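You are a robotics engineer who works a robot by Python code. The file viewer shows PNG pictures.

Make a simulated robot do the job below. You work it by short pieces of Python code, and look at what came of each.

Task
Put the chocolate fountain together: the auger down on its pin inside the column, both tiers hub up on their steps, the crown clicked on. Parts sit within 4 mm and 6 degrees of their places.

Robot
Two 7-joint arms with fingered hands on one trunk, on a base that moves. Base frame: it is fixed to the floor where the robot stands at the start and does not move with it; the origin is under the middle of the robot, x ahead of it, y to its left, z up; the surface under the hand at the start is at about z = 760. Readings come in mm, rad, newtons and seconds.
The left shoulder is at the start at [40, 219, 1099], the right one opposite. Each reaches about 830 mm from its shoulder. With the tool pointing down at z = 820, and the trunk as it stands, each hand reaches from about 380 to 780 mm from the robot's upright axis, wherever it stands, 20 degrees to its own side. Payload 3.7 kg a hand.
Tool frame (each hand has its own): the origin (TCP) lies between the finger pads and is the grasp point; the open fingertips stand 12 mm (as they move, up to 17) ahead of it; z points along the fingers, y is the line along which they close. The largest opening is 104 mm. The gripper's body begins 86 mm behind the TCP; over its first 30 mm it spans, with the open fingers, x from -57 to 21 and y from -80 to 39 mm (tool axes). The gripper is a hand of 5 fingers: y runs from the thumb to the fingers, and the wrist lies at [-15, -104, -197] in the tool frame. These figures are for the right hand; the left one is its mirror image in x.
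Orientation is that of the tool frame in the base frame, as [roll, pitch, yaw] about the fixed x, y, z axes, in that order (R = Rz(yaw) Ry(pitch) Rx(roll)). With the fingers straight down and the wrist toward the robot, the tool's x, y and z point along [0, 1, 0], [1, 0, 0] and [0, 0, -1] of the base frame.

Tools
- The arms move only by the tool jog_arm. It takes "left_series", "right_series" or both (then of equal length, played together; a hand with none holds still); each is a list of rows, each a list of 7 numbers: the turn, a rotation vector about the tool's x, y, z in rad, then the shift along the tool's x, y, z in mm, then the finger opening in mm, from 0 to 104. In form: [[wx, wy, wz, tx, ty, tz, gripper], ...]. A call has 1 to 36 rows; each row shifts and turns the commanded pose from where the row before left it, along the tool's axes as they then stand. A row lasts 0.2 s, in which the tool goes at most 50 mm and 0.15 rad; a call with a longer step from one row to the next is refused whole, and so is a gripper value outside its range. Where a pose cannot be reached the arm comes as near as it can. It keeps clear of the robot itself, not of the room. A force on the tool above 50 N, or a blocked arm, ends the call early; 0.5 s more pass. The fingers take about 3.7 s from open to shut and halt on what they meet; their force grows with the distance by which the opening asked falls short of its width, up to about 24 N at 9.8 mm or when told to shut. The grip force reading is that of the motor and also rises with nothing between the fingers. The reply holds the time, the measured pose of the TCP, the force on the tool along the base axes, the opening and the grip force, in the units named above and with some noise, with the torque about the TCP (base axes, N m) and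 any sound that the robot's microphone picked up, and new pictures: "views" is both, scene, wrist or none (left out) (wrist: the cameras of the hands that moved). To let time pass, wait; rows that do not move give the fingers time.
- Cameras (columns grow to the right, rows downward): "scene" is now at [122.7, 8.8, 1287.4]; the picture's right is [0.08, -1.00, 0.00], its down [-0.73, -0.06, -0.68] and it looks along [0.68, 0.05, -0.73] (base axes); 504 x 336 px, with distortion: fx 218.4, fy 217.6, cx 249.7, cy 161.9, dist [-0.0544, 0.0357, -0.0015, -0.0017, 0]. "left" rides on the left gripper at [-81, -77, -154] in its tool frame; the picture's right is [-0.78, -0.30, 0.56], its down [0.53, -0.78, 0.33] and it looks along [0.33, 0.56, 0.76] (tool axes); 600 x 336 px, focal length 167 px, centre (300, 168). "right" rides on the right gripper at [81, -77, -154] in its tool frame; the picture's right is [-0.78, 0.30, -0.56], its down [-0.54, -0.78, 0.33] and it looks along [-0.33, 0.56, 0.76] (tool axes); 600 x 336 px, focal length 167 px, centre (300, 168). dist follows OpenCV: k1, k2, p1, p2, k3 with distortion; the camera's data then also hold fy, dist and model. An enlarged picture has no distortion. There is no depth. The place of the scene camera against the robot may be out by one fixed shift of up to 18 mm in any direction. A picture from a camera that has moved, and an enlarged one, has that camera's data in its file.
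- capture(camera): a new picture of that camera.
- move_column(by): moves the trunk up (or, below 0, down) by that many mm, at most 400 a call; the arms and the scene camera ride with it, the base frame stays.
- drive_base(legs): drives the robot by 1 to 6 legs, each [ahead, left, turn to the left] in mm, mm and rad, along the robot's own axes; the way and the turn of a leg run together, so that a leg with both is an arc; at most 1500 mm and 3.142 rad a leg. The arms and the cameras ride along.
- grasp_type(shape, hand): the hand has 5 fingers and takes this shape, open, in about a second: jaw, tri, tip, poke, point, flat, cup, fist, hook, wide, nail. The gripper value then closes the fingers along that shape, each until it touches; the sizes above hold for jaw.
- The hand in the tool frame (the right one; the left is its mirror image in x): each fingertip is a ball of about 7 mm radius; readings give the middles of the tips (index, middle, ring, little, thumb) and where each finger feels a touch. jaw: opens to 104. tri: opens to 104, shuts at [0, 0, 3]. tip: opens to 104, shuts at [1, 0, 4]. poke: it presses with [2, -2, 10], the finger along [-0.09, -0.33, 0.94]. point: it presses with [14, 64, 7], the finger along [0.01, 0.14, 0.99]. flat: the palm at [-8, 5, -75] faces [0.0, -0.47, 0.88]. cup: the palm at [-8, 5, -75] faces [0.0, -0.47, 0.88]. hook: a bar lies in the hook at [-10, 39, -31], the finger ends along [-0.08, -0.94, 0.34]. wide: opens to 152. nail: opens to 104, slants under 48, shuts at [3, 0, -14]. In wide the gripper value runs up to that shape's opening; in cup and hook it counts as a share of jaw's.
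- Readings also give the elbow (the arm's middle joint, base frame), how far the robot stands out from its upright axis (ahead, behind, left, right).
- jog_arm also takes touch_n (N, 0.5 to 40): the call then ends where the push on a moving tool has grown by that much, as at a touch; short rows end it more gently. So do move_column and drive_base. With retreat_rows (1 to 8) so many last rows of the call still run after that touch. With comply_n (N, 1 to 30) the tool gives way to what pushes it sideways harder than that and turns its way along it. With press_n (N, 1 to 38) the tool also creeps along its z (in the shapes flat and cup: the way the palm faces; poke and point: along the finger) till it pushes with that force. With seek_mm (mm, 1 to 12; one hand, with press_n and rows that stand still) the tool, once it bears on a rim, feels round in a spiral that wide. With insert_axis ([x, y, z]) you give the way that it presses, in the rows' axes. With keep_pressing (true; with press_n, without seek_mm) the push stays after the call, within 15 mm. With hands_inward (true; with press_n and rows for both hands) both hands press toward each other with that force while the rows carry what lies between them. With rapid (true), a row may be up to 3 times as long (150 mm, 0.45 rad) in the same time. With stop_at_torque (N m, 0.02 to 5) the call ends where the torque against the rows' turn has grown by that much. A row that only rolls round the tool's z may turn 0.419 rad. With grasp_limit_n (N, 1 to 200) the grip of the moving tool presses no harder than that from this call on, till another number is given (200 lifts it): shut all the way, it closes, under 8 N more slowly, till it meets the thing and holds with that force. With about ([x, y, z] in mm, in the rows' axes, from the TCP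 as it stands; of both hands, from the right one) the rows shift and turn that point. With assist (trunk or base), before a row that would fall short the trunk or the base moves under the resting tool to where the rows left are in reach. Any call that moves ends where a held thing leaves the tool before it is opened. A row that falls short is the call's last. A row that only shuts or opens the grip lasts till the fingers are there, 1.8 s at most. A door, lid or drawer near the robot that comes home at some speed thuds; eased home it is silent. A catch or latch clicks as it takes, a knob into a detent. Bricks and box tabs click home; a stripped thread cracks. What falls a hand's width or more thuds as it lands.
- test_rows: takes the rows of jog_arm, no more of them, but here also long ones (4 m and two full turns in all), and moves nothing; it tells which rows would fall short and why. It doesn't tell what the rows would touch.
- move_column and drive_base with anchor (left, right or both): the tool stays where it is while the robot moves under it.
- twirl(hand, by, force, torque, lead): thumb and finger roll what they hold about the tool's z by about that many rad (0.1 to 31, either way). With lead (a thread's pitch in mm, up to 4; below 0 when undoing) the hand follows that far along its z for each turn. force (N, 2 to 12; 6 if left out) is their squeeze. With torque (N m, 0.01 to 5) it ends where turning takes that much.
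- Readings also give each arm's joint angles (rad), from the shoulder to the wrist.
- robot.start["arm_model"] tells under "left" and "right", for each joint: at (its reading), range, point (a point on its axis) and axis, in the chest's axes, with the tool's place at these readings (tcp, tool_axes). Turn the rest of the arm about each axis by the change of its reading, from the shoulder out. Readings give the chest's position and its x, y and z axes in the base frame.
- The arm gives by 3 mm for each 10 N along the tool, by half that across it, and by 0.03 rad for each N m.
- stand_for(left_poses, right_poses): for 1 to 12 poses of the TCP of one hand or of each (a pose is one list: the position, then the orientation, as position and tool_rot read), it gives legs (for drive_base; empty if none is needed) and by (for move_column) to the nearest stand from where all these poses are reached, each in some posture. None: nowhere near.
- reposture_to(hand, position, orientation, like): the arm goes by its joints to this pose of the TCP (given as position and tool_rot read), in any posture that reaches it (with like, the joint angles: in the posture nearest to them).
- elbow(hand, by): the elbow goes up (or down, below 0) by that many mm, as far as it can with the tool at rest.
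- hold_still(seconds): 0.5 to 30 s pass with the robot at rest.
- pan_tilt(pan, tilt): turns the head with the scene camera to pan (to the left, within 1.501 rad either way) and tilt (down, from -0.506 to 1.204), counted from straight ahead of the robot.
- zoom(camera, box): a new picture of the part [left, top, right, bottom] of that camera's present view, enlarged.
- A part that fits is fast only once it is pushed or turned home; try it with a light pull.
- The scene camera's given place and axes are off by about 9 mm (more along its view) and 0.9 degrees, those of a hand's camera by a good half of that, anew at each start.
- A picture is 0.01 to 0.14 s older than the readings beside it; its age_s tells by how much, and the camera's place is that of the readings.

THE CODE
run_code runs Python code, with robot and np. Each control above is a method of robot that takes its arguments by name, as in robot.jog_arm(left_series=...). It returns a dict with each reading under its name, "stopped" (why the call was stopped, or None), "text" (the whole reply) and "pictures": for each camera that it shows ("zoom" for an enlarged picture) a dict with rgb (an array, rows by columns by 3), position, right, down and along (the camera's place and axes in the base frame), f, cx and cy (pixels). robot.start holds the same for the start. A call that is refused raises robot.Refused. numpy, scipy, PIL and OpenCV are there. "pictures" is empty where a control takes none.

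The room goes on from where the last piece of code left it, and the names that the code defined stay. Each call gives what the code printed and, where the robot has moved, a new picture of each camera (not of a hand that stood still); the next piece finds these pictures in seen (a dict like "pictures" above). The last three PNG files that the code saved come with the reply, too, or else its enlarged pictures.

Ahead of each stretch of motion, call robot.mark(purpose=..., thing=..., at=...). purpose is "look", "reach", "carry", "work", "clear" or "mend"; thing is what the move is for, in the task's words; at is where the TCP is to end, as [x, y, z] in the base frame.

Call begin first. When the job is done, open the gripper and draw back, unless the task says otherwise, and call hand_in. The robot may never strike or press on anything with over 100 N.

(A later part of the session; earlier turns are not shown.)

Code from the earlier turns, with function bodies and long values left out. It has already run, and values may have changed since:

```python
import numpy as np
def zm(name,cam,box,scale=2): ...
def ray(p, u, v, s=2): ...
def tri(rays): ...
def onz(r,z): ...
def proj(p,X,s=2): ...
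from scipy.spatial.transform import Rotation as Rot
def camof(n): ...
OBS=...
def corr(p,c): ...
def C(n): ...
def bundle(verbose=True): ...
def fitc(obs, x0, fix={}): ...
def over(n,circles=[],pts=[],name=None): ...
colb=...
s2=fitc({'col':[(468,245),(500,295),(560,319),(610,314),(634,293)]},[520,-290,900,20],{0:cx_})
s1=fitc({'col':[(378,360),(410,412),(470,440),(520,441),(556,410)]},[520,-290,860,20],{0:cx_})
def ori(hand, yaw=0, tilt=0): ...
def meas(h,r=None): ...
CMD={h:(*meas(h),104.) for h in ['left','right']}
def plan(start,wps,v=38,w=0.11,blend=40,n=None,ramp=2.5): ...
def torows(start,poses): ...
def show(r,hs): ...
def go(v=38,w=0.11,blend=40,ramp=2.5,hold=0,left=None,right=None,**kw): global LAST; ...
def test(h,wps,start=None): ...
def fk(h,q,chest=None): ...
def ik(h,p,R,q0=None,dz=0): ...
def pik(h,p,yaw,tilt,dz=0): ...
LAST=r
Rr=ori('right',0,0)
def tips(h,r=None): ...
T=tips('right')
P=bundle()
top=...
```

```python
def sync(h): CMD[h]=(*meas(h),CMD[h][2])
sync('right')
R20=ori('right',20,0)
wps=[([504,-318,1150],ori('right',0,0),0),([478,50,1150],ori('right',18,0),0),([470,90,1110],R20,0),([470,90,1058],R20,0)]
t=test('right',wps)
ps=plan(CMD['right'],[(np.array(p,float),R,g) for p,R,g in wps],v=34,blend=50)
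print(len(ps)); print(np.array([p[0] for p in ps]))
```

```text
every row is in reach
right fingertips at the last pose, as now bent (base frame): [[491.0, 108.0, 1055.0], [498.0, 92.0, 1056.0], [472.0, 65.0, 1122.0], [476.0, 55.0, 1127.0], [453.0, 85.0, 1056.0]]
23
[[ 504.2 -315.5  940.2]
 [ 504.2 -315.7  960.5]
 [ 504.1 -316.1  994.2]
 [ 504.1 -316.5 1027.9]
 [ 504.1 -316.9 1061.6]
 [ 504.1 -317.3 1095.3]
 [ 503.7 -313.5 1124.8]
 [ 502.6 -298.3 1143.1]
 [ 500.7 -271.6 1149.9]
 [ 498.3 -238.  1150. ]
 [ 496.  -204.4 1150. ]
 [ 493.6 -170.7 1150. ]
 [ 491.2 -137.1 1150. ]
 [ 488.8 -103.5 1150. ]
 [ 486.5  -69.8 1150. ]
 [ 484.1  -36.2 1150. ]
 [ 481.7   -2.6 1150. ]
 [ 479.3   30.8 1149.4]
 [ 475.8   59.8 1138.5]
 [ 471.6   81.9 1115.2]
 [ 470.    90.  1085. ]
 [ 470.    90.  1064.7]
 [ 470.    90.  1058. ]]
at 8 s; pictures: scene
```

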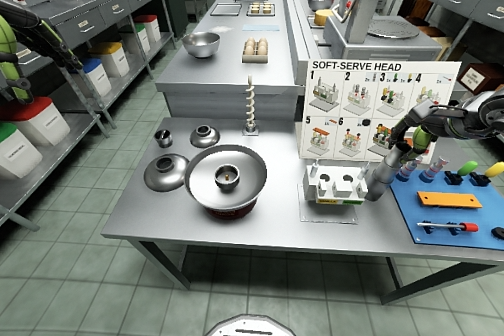

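```python
robot.mark(purpose='carry',thing='column',at=[470,90,1011])
r=go(right=wps,v=34,blend=50)
zm('c1','scene',[175,90,285,200]); zm('l_c1','left',[440,60,600,190]); zm('r_c1','right',[190,150,330,260])
```

```text
right err [0.4 1.1 1.5] [-0.03, 0.09, 0.07]
t 13.1 stopped: None
   right_position: [470.4, 91.1, 1059.5]
   right_tool_rot: [-3.14, 0.0, 1.921]
   right_contact_force: [-0.9, -0.1, -2.7]
   right_wrist_torque: [-0.02, -0.02, -0.02]
   right_gripper_width: 30.7
   right_gripper_force: 24.1
   right_shape: tri
   right_fingertips: [[8.6, 25.1, 3.3], [-9.1, 26.8, 3.5], [-25.1, -3.5, -66.3], [-36.8, -6.2, -69.0], [0.1, -18.1, 3.4]]
   right_touch: [[7.4, 21.9, 4.0], [-6.6, 23.4, 4.4], -, -, [0.1, -13.8, 2.7]]
   right_joint angles: [1.812, 0.133, -1.33, 1.609, -1.906, 1.555, -2.026]
   right_elbow: [346.4, -242.9, 1179.7]
   right joints allow a turn about the tool's z of: [1.396, -0.698]
   trunk travel left (down, up): [-337.0, 135.0]
c1 (332, 504, 3) 650.7 311.1 216.7
l_c1 (336, 600, 3) 430.9 -175.4 279.1
r_c1 (336, 600, 3) 509.2 422.2 55.0
at 13 s; pictures: scene, right, c1.png, l_c1.png, r_c1.png
```

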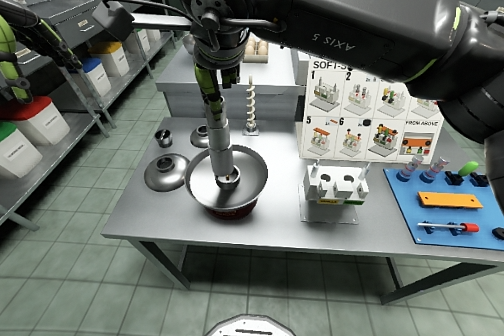

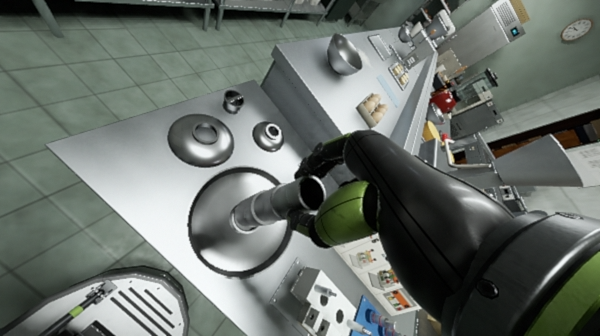

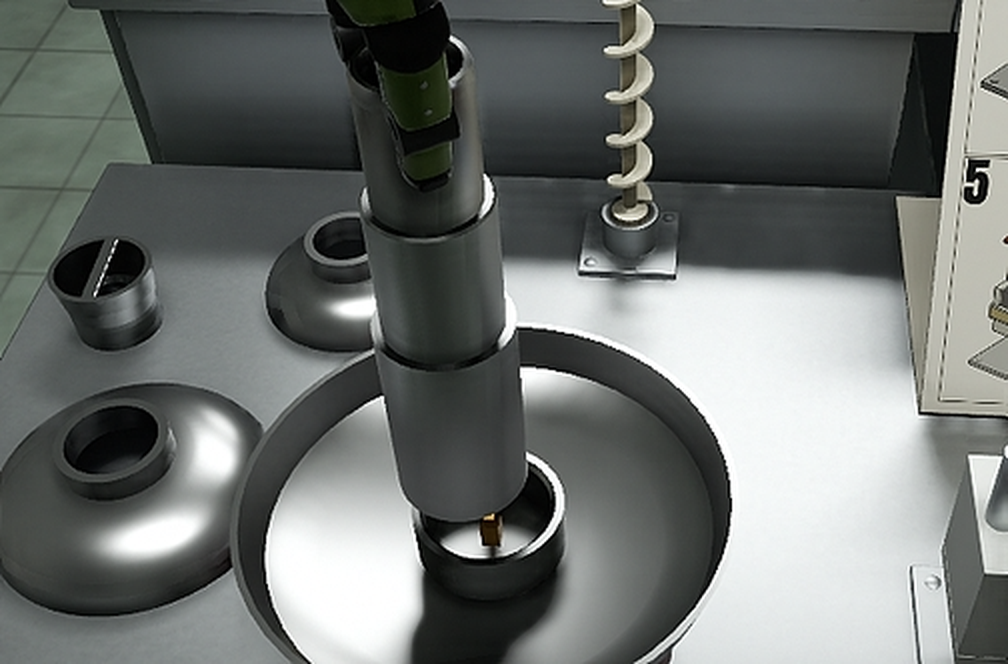

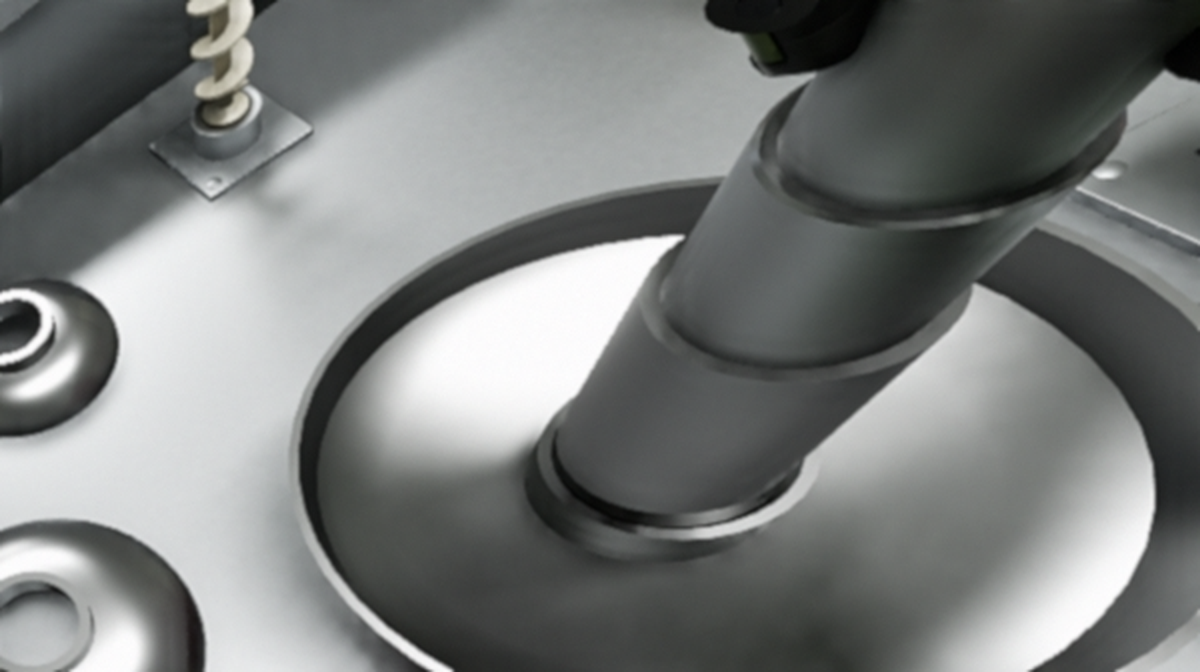

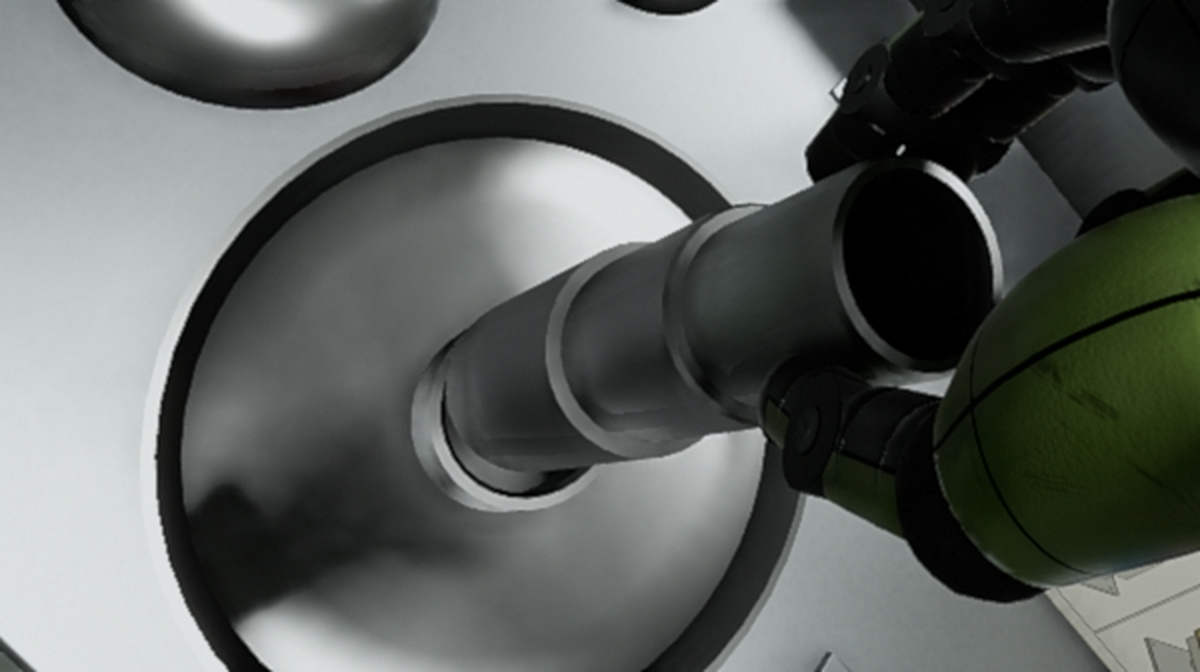

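```python
zm('c2','scene',[195,145,260,195]); zm('r_t2','right',[155,75,305,175]); zm('l_c2','left',[455,120,555,180])
```

```text
c2 (332, 504, 3) 1439.1 399.0 111.6
r_t2 (336, 600, 3) 560.1 535.2 312.5
l_c2 (336, 600, 3) 933.6 -848.0 268.8
at 13 s; pictures: c2.png, r_t2.png, l_c2.png
```

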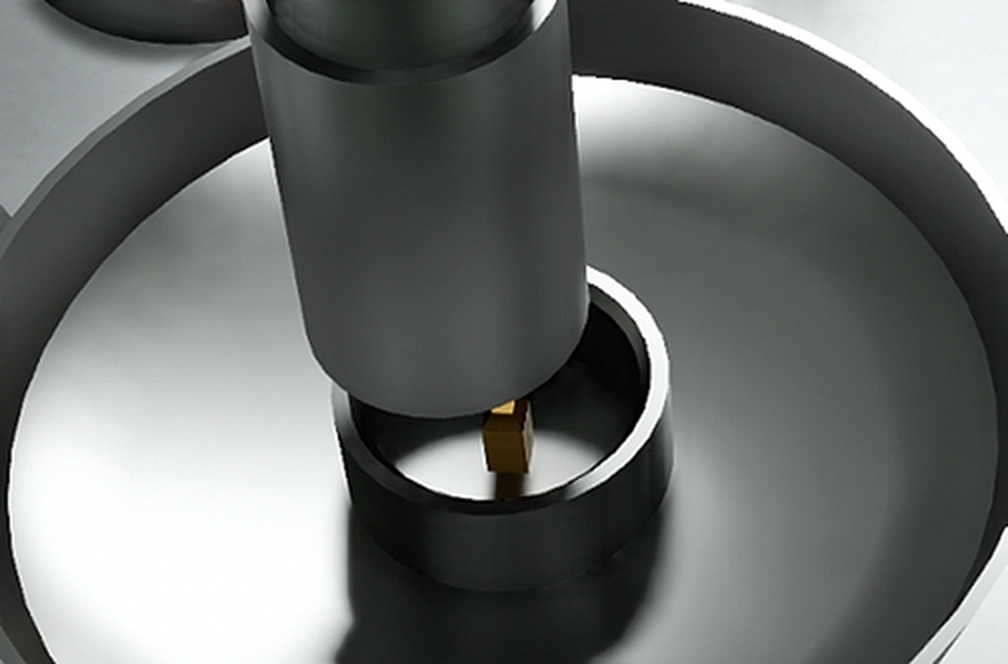

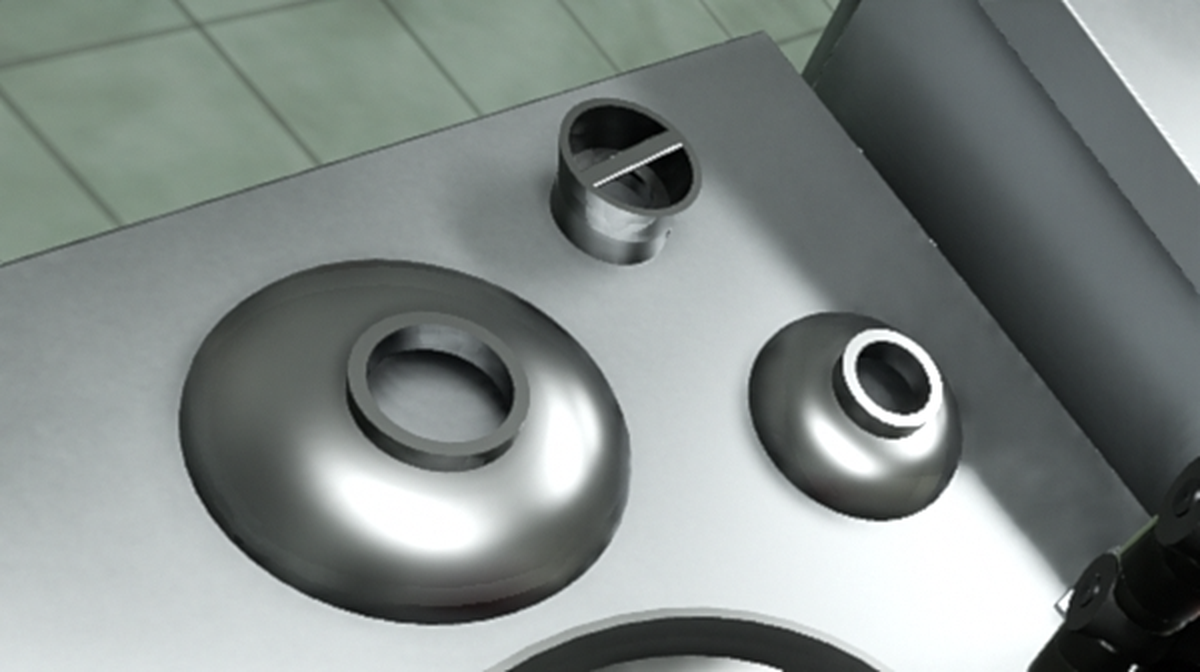

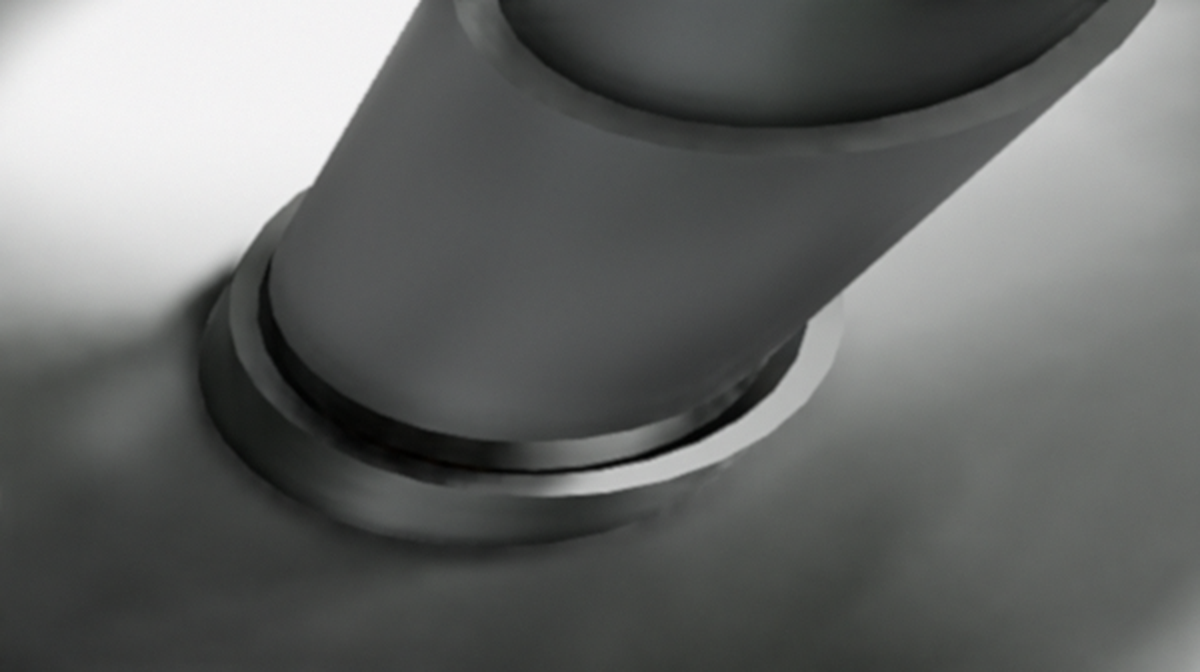

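```python
OBS['large'].append(('r_t2',438,383));OBS['small'].append(('r_t2',892,378));OBS['crown'].append(('r_t2',631,157));OBS['tFL'].append(('r_t2',764,32))
P=bundle()
SO={'pin':[(250,280),(505,77),(732,250),(480,453),(300,380),(660,390),(330,135),(660,125)],'r_base':[(206,312),(535,123),(848,295),(515,490)],'l_base':[(364,315),(600,179),(826,322),(600,458)]}
sock=fitc(SO,[474,91,865,35]);print('sock',sock)
for n,pts in {'c2':[(331,392),(490,515),(670,375),(600,268),(600,483),(380,480)],'l_c2':[(229,310),(530,496),(843,320),(720,462),(330,440),(290,202)],'r_c1':[(412,415),(515,512),(445,486),(585,483)]}.items():
    print(n,fitc({n:pts},sock[0],{2:sock[0][2],3:sock[0][3]}))
B={'c2':[(308,345),(350,395),(435,418),(520,396),(575,352),(587,310)],'l_c2':[(269,285),(300,352),(400,419),(530,442),(650,423),(730,385)],'r_c1':[(445,395),(462,445),(520,472)]}
cb=fitc(B,[474,91,886,26],{3:26});print('bottom',cb)
for n in B: print(n,fitc({n:B[n]},cb[0],{2:886.5,3:26}))
c1=fitc({'c2':[(244,10),(300,66),(390,84),(480,66),(545,20)],'l_c2':[(455,10),(520,88),(640,140),(790,157),(950,133),(1080,75)],'r_c1':[(545,345),(570,425),(640,458),(600,254)]},[474,91,971,26],{3:26});print('step1',c1)
c2=fitc({'c1':[(358,205),(420,242),(497,200),(470,230)],'l_c1':[(752,155),(900,228),(1128,120),(800,205),(1040,200)],'r_c1':[(663,305),(690,385),(715,213)]},[474,91,1026,22],{3:22});print('step2',c2)
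ct=fitc({'c1':[(347,62),(474,58),(365,90),(460,83)],'r_c1':[(834,245),(905,159),(1002,280),(930,372),(865,335)]},[474,91,1076,18],{3:18});print('top',ct)
over('c1',[sock[0],cb[0],c1[0],c2[0],ct[0]],tips('right')[[0,1,4]])
```

```text
scene [  7.7 -12.7   7. ] [-1.0, -0.16, 0.69]
left [ 1.6 -3.5 -2.7] [-0.15, -0.09, -0.06]
right [-0.7 -0.2 10. ] [-0.82, 0.23, -0.05]
pin [476.2  87.5 857.1] [2.7 1.7 3.1] [[1.3, -3.1], [-0.2, 0.9], [-0.5, -0.3]]
augtop [767.6  48.1 980.5] [3.6 2.1 3.1] [[-0.8, 1.2], [0.7, -0.5], [0.3, 0.3]]
riv1 [746.   70.7 767.7] [3.9 1.9 3.4] [[-0.5, -0.6], [0.0, 0.3], [-0.0, 0.0]]
riv2 [792.6  24.9 766.7] [5.2 2.1 4.6] [[-0.2, -0.2], [0.0, 0.1]]
stNL [739.2  77.  766.3] [3.9 1.9 3.3] [[1.0, -0.0], [0.1, -0.8], [0.4, 0.6]]
stNR [738.9  19.2 767. ] [3.9 1.9 3.4] [[-3.1, -0.2], [0.0, 1.0], [-0.2, -0.7]]
tFL [834.5 403.5 762. ] [5.  2.3 3.1] [[1.0, -0.4], [-0.9, 1.0], [0.0, 0.4]]
tNL [340.8 404.7 761.8] [2.7 1.9 3.1] [[0.4, -1.2], [-0.0, 0.7]]
small [719.1 210.7 801.6] [3.8 2.  3.3] [[-0.6, 0.0], [0.4, -0.6], [-0.0, 0.5], [-0.2, -1.1]]
large [550.2 293.  806.7] [3.2 1.9 3.5] [[-0.4, 1.5], [0.7, 0.1], [0.6, -0.9]]
crown [680.8 344.6 804.5] [3.9 2.2 3.6] [[-2.0, 1.0], [-0.3, -2.3], [-0.5, 0.4]]
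k1 [ 418.8 -117.1  766.7] [2.6 1.8 3.2] [[-0.7, -0.2], [0.2, 0.3]]
k2 [ 477.4 -123.9  928.5] [2.4 1.9 2.8] [[-0.2, -0.1], [0.2, -0.1], [-0.1, 0.1]]
k3 [ 511.1 -114.4  870.4] [2.5 1.8 2.9] [[0.4, 0.6], [-0.2, -0.9], [-0.0, 0.5]]
k4 [ 510.7 -250.6  870.5] [2.4 1.9 2.9] [[-0.1, 0.4], [-0.6, 0.4], [0.6, -0.5]]
k5 [ 449.7 -114.2  870.1] [2.4 1.8 2.9] [[0.5, 0.3], [0.5, 0.4], [-0.3, -0.8]]
k6 [ 417.3 -165.6  897.8] [2.3 1.9 2.9] [[0.5, -0.9], [-0.7, -0.2], [0.2, 0.3]]
k7 [ 417.4 -199.1  897.8] [2.3 1.9 2.9] [[0.4, 0.0], [-0.3, 0.6], [0.1, -0.6]]
m1 [ 484.1 -450.7  788.7] [2.5 2.5 3.5] [[-0.5, 0.1], [0.4, 0.1]]
m2 [ 483.9 -567.3  788.7] [2.5 2.8 3.5] [[-0.0, 0.1], [0.0, -0.1]]
m3 [ 373.6 -393.5  768.7] [2.4 2.2 3.4] [[0.5, 0.3], [-0.3, -0.4]]
m4 [ 398.6 -584.3  785.1] [2.4 2.9 3.6] [[0.1, -0.1], [-0.1, -0.0]]
k8 [ 477.9 -240.7  928.4] [2.3 2.  3. ] [[0.0, 0.0], [-0.0, -0.0]]
k9 [ 419.1 -247.7  766.7] [2.4 1.8 3.2] [[-0.1, -0.1], [0.1, 0.1]]
coltop [ 507.1 -316.9  951.9] [2.4 2.2 3.3] [[0.1, 0.0], [-0.0, -0.0]]
sock (array([476.1,  87.4, 864.9,  31.9]), 0.28)
c2 (array([476.3,  87.4, 864.9,  31.9]), 0.27)
l_c2 (array([474.6,  88.4, 864.9,  31.9]), 0.38)
r_c1 (array([472.1,  88.3, 864.9,  31.9]), 0.77)
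bottom (array([473.4,  95.7, 887.6,  26. ]), 0.62)
c2 (array([475. ,  95.5, 886.5,  26. ]), 0.25)
l_c2 (array([473.3,  96. , 886.5,  26. ]), 0.2)
r_c1 (array([473.4,  94.4, 886.5,  26. ]), 0.3)
step1 (array([473.5,  94.3, 971.5,  26. ]), 0.8)
step2 (array([ 473.8,   93.4, 1025.4,   22. ]), 0.69)
top (array([ 474. ,   91.7, 1076.6,   18. ]), 0.9)
at 13 s; pictures: o_c1.png
```

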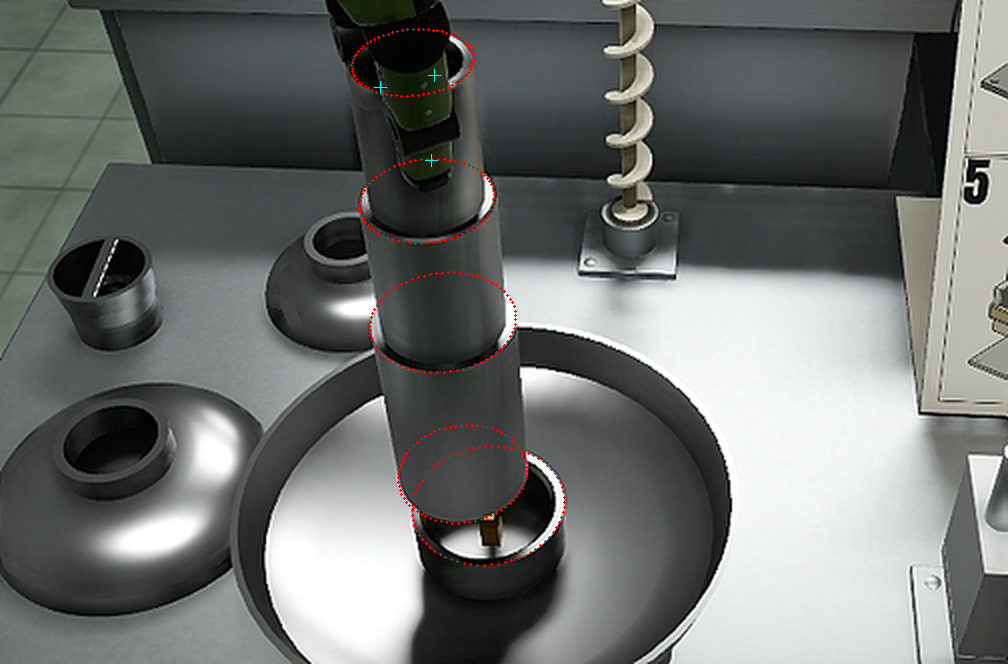

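```python
sync('right'); p,R=meas('right')
Rc=Rot.from_euler('x',-1.1,degrees=True).as_matrix()@R
pc=p+[1,-4.3,-17]
r=go(right=[(pc,Rc,0)],v=12)
zm('c3','scene',[200,155,255,195]); zm('l_c3','left',[455,120,555,180])
```

```text
right err [-0.4  2.8 -0.1] [0.12, 0.01, 0.05]
t 14.1 stopped: None
   right_position: [471.0, 89.6, 1042.4]
   right_tool_rot: [-3.134, 0.016, 1.922]
   right_contact_force: [-0.3, 0.3, -3.6]
   right_wrist_torque: [-0.01, 0.03, 0.0]
   right_gripper_width: 30.7
   right_gripper_force: 24.0
   right_shape: tri
   right_fingertips: [[8.6, 25.1, 3.3], [-9.1, 26.8, 3.5], [-25.1, -3.5, -66.3], [-36.8, -6.2, -69.0], [0.1, -18.1, 3.4]]
   right_touch: [[7.2, 22.1, 4.1], [-6.5, 23.1, 4.0], -, -, [-0.6, -14.4, 3.0]]
   right_joint angles: [1.791, 0.141, -1.354, 1.632, -1.925, 1.546, -2.018]
   right_elbow: [349.4, -244.6, 1171.6]
   right joints allow a turn about the tool's z of: [1.396, -0.698]
   trunk travel left (down, up): [-337.0, 135.0]
c3 (332, 504, 3) 1797.3 435.2 56.8
l_c3 (336, 600, 3) 933.6 -848.0 268.8
at 14 s; pictures: scene, right, c3.png, l_c3.png
```

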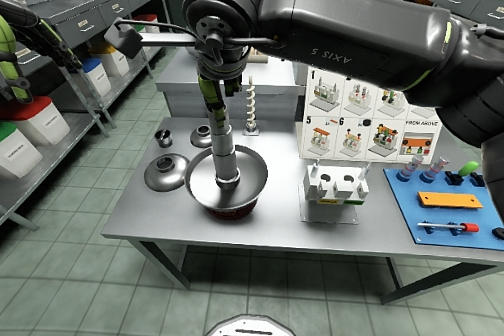

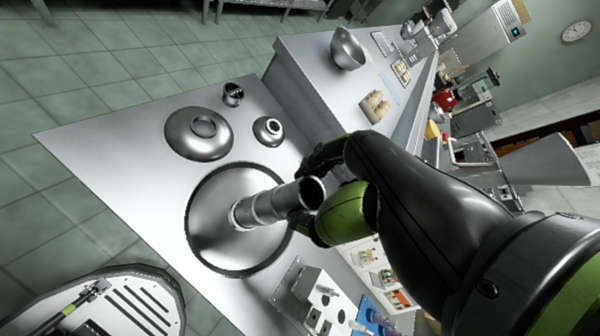

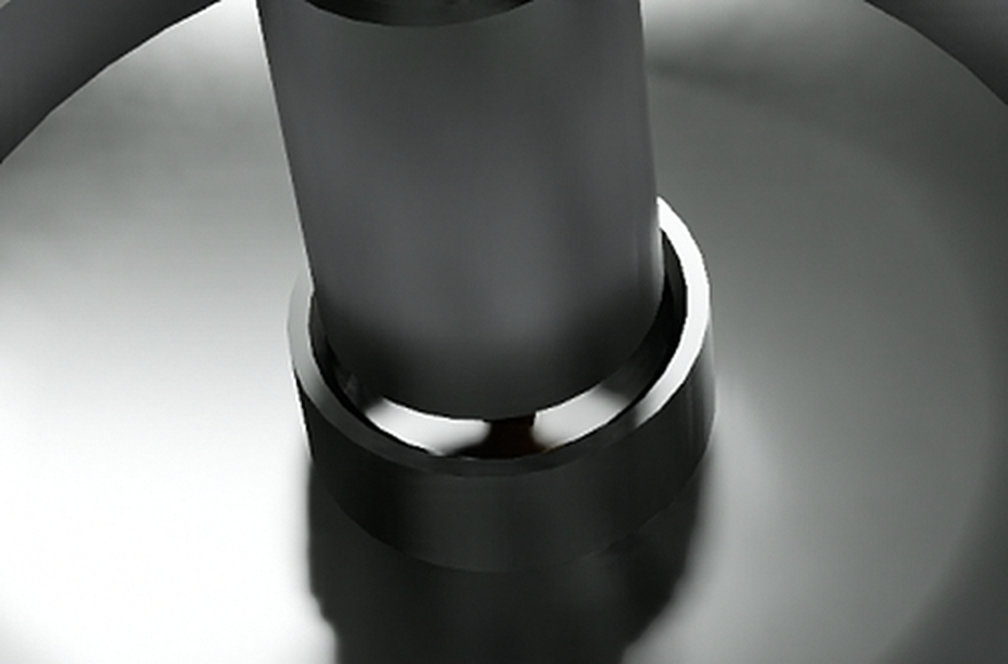

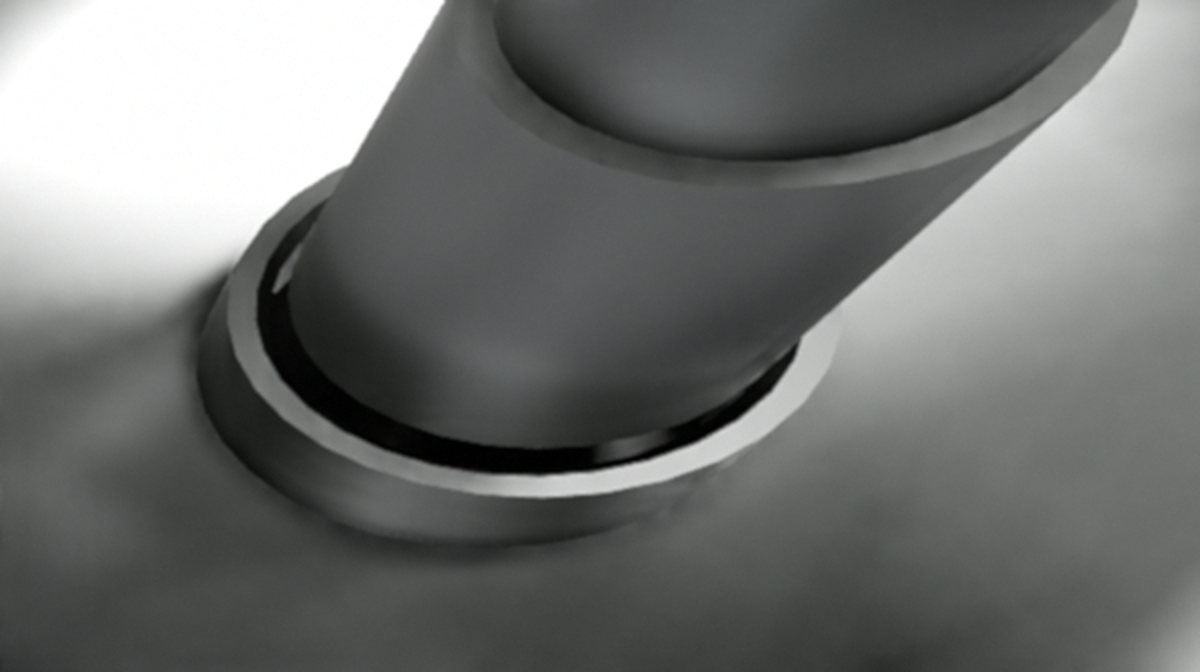

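```python
for n,a,b in [('c3',[(287,325),(490,476),(712,298),(660,197),(350,435),(640,425)],[(322,325),(365,388),(480,420),(590,392),(650,328),(664,280)]),('l_c3',[(227,310),(540,498),(840,325),(720,462),(330,441),(300,195)],[(289,295),(330,374),(420,428),(550,447),(670,427),(750,384)])]:
    s=fitc({n:a},sock[0],{2:sock[0][2],3:sock[0][3]});c=fitc({n:b},sock[0],{2:869.5,3:26});print(n,s,c,c[0][:2]-s[0][:2])
```

```text
c3 (array([476.3,  87.5, 864.9,  31.9]), 0.18) (array([476.8,  88.5, 869.5,  26. ]), 0.16) [0.4 1. ]
l_c3 (array([474.5,  88.5, 864.9,  31.9]), 0.46) (array([474.6,  88.1, 869.5,  26. ]), 0.12) [ 0.1 -0.4]
at 14 s; pictures: none, as the robot has not moved
```

```python
sync('right'); p,R=meas('right')
r=go(right=[(p+[-0.2,-0.5,-37],R,0)],v=5,ramp=1,touch_n=7)
zm('c4','scene',[185,100,275,200]); zm('l_c4','left',[440,60,600,190])
```

```text
right err [ 0.7 -2.4  8.8] [0.13, -0.2, 0.06]
t 16.5 stopped: stopped in row 9 (right hand): the force on the tool changed by as much as was asked; the commanded pose now lies on the row's line, as far along as the tool got
   right_position: [471.5, 86.7, 1014.2]
   right_tool_rot: [-3.138, 0.015, 1.923]
   right_contact_force: [0.6, -0.1, -1.1]
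   right_wrist_torque: [0.01, 0.03, 0.0]
   right_gripper_width: 30.3
   right_gripper_force: 23.7
   right_shape: tri
   right_fingertips: [[9.2, 26.1, 3.9], [-8.4, 26.6, 3.4], [-25.1, -3.5, -66.3], [-36.8, -6.2, -69.0], [0.7, -17.1, 2.8]]
   right_touch: [[7.0, 22.1, 3.2], [-5.9, 22.7, 2.6], -, -, [1.1, -13.7, 3.4]]
   right_joint angles: [1.745, 0.159, -1.395, 1.677, -1.974, 1.511, -1.983]
   right_elbow: [349.7, -252.5, 1155.2]
   right joints allow a turn about the tool's z of: [1.571, -0.698]
   trunk travel left (down, up): [-336.0, 135.0]
   stopped in row 9 (right hand): the force on the tool changed by as much as was asked; the commanded pose now lies on the row's line, as far along as the tool got
c4 (332, 504, 3) 717.7 317.0 205.2
l_c4 (336, 600, 3) 430.9 -175.4 279.1
at 16 s; pictures: scene, right, c4.png, l_c4.png
```

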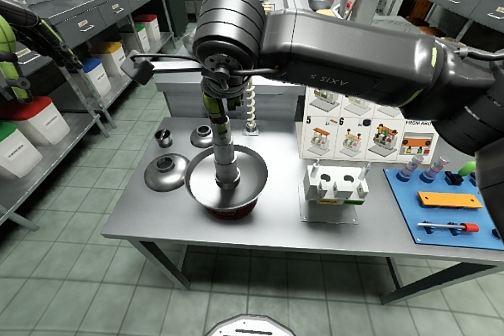

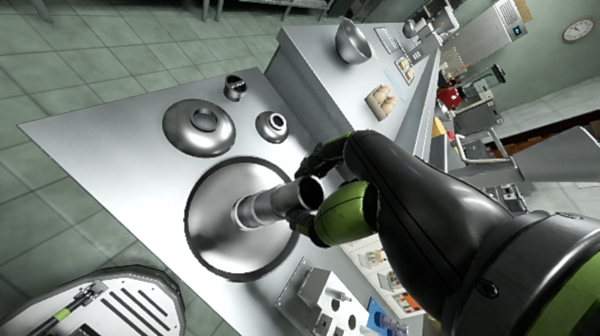

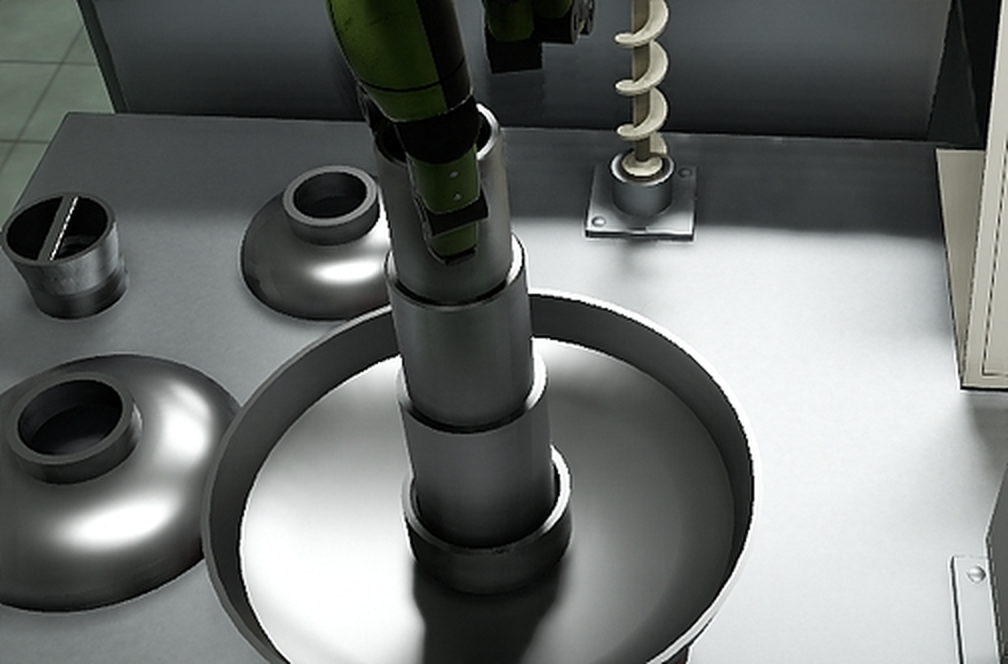

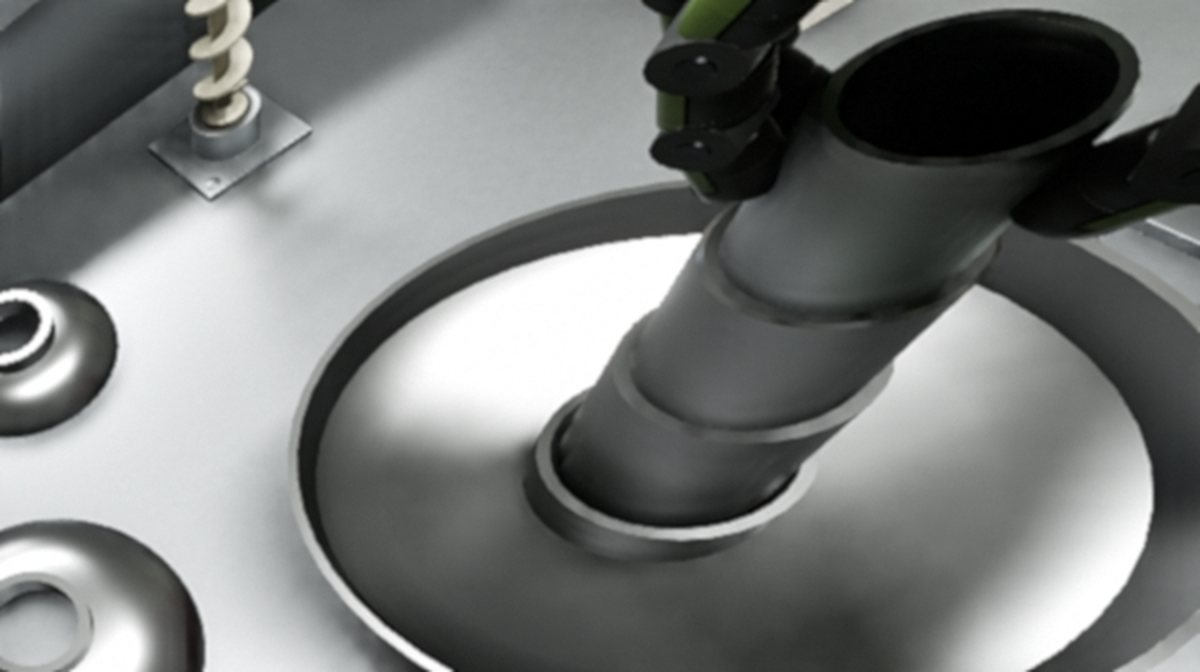

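```python
robot.mark(purpose='work',thing='column',at=[471,87,1013])
r=robot.jog_arm(right_series=[[0,0,0,0,0,0,0]]*4,press_n=10); LAST=r; show(r,['right']); sync('right')
print(fitc({'pin':[(525,219),(400,257),(640,256),(340,318)],'r_base':[(363,360),(620,216),(470,248),(760,243)],'l_base':[(545,251),(731,365),(440,271),(680,292)]},[474,91,845,35],{0:sock[0][0],1:sock[0][1]}))
```

```text
t 17.4 stopped: None
   right_position: [470.9, 85.3, 1012.9]
   right_tool_rot: [3.14, 0.012, 1.924]
   right_contact_force: [0.7, 0.7, 6.0]
   right_mean force: [-0.13, 0.2, 4.1]
   right_wrist_torque: [0.02, 0.01, -0.01]
   right_gripper_width: 30.5
   right_gripper_force: 24.3
   right_shape: tri
   right_fingertips: [[9.2, 26.1, 3.9], [-8.4, 26.6, 3.4], [-25.1, -3.5, -66.3], [-36.8, -6.2, -69.0], [0.7, -17.1, 2.8]]
   right_touch: [[6.5, 22.2, 3.8], [-6.2, 23.0, 2.5], -, -, [1.5, -12.6, 3.3]]
   right_joint angles: [1.742, 0.162, -1.398, 1.681, -1.981, 1.504, -1.983]
   right_elbow: [348.9, -251.2, 1158.5]
   right joints allow a turn about the tool's z of: [1.571, -0.698]
   trunk travel left (down, up): [-336.0, 135.0]
(array([476.1,  87.4, 838.7,  27.5]), 0.49)
at 17 s; pictures: scene
```

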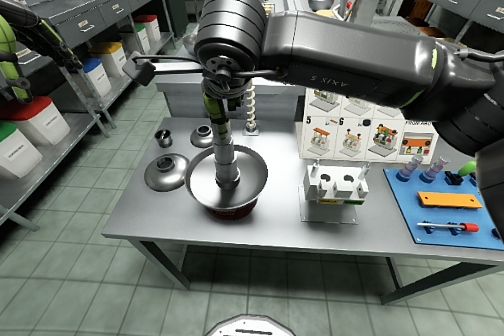

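```python
def campose(h,p,R):
    s=1 if h=='right' else -1
    p0,Rs=meas(h,robot.start); c=robot.start['pictures'][h]; Q=R@Rs.T
    return dict(position=np.array(p)+Q@(c['position']-p0),right=Q@c['right'],down=Q@c['down'],along=Q@c['along'],f=166.7,cx=300,cy=168)
for p,y,t in [([500,-160,1060],20,0),([500,-140,1050],20,30),([520,-130,1050],10,50),([520,-130,1050],20,50),([520,-130,1040],30,40)]:
    c=campose('right',p,ori('right',y,t)); print(p,y,t,c['position'],proj(c,[[475,88,z] for z in (920,1030,1100,1240)]+[[768,48,975]],1).round().tolist()); pik('right',p,y,t)
```

```text
[500, -160, 1060] 20 0 [ 398.4 -109.1 1214.8] [[135.0, 104.0], [113.0, 35.0], [82.0, -64.0], [-1952.0, -6512.0], [287.0, 66.0]]
right [500, -160, 1060] 20 0 err 0.0 margin 0.56 [1.93, 0.85, -1.52, 1.85, -1.65, 1.31, -2.45] [ 248.3 -444.1 1179.3]
[500, -140, 1050] 20 30 [ 428.6 -172.2 1225.3] [[201.0, 167.0], [172.0, 127.0], [140.0, 83.0], [-57.0, -195.0], [303.0, 93.0]]
right [500, -140, 1050] 20 30 err 0.0 margin 0.51 [1.53, 0.94, -1.14, 1.75, -1.43, 1.16, -2.49] [ 241.2 -464.  1099.5]
[520, -130, 1050] 10 50 [ 454.5 -208.  1212.8] [[219.0, 214.0], [181.0, 187.0], [142.0, 160.0], [-34.0, 37.0], [292.0, 114.0]]
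right [520, -130, 1050] 10 50 err 0.0 margin 0.69 [1.27, 0.96, -0.94, 1.76, -1.42, 0.97, -2.32] [ 228.7 -469.5 1052.4]
[520, -130, 1050] 20 50 [ 469.  -218.2 1212.8] [[230.0, 199.0], [196.0, 169.0], [164.0, 141.0], [29.0, 22.0], [311.0, 109.0]]
right [520, -130, 1050] 20 50 err 0.0 margin 0.44 [1.18, 0.84, -0.77, 1.6, -1.33, 1.17, -2.56] [ 251.1 -444.9 1028.4]
[520, -130, 1040] 30 40 [ 470.5 -200.4 1211.7] [[224.0, 173.0], [196.0, 136.0], [166.0, 97.0], [25.0, -89.0], [327.0, 101.0]]
right [520, -130, 1040] 30 40 err 0.0 margin 0.23 [1.3, 0.78, -0.86, 1.5, -1.32, 1.3, -2.77] [ 271.2 -429.8 1047.2]
at 17 s; pictures: none, as the robot has not moved
```

```python
robot.mark(purpose='clear',thing='column',at=[500,-140,1055])
p,R=meas('right')
r=go(right=[(p,R,56)])
sync('right')
r=go(right=[(p+[0,0,62],R,66),([500,-140,1055],ori('right',20,30),66)],blend=25)
zm('c5','scene',[185,100,275,200]); zm('l_c5','left',[440,60,600,190]); zm('r_c5','right',[120,70,330,210])
```

```text
right err [ 0.2 -0.7  1.2] [-0.04, 0.12, -0.0]
t 19.8 stopped: None
   right_position: [471.1, 84.6, 1014.1]
   right_tool_rot: [-3.141, 0.012, 1.924]
   right_contact_force: [0.7, -0.4, -0.8]
   right_mean force: [0.01, 0.14, -0.22]
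   right_wrist_torque: [0.06, 0.01, 0.0]
   right_gripper_width: 56.5
   right_gripper_force: 0.1
   right_shape: tri
   right_fingertips: [[9.0, 34.7, 3.8], [-8.6, 35.2, 4.2], [-25.4, -7.1, -56.6], [-35.7, -9.4, -62.9], [-0.1, -36.4, 2.6]]
   right_joint angles: [1.744, 0.162, -1.396, 1.682, -1.977, 1.506, -1.981]
   right_elbow: [352.2, -250.9, 1157.3]
   right joints allow a turn about the tool's z of: [1.571, -0.698]
   trunk travel left (down, up): [-336.0, 135.0]
right err [ 0.2  2.3 -5.7] [-0.7, 0.15, -0.06]
t 23.2 stopped: None
   right_position: [500.2, -137.7, 1049.3]
   right_tool_rot: [-3.134, -0.513, 1.915]
   right_contact_force: [-0.2, -0.7, -0.8]
   right_wrist_torque: [-0.02, 0.02, 0.01]
   right_gripper_width: 65.9
   right_gripper_force: 0.1
   right_shape: tri
   right_fingertips: [[9.3, 39.9, 3.9], [-9.1, 40.0, 3.9], [-25.1, -7.4, -55.3], [-35.6, -7.8, -61.6], [-0.4, -41.6, 2.7]]
   right_joint angles: [1.459, 0.909, -1.026, 1.765, -1.485, 1.237, -2.468]
   right_elbow: [248.4, -457.7, 1084.8]
   right joints allow a turn about the tool's z of: [2.443, -0.349]
   trunk travel left (down, up): [-336.0, 135.0]
c5 (332, 504, 3) 717.7 317.0 205.2
l_c5 (336, 600, 3) 430.9 -175.4 279.1
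r_c5 (336, 600, 3) 400.1 480.0 235.2
at 23 s; pictures: scene, right, c5.png, l_c5.png, r_c5.png
```

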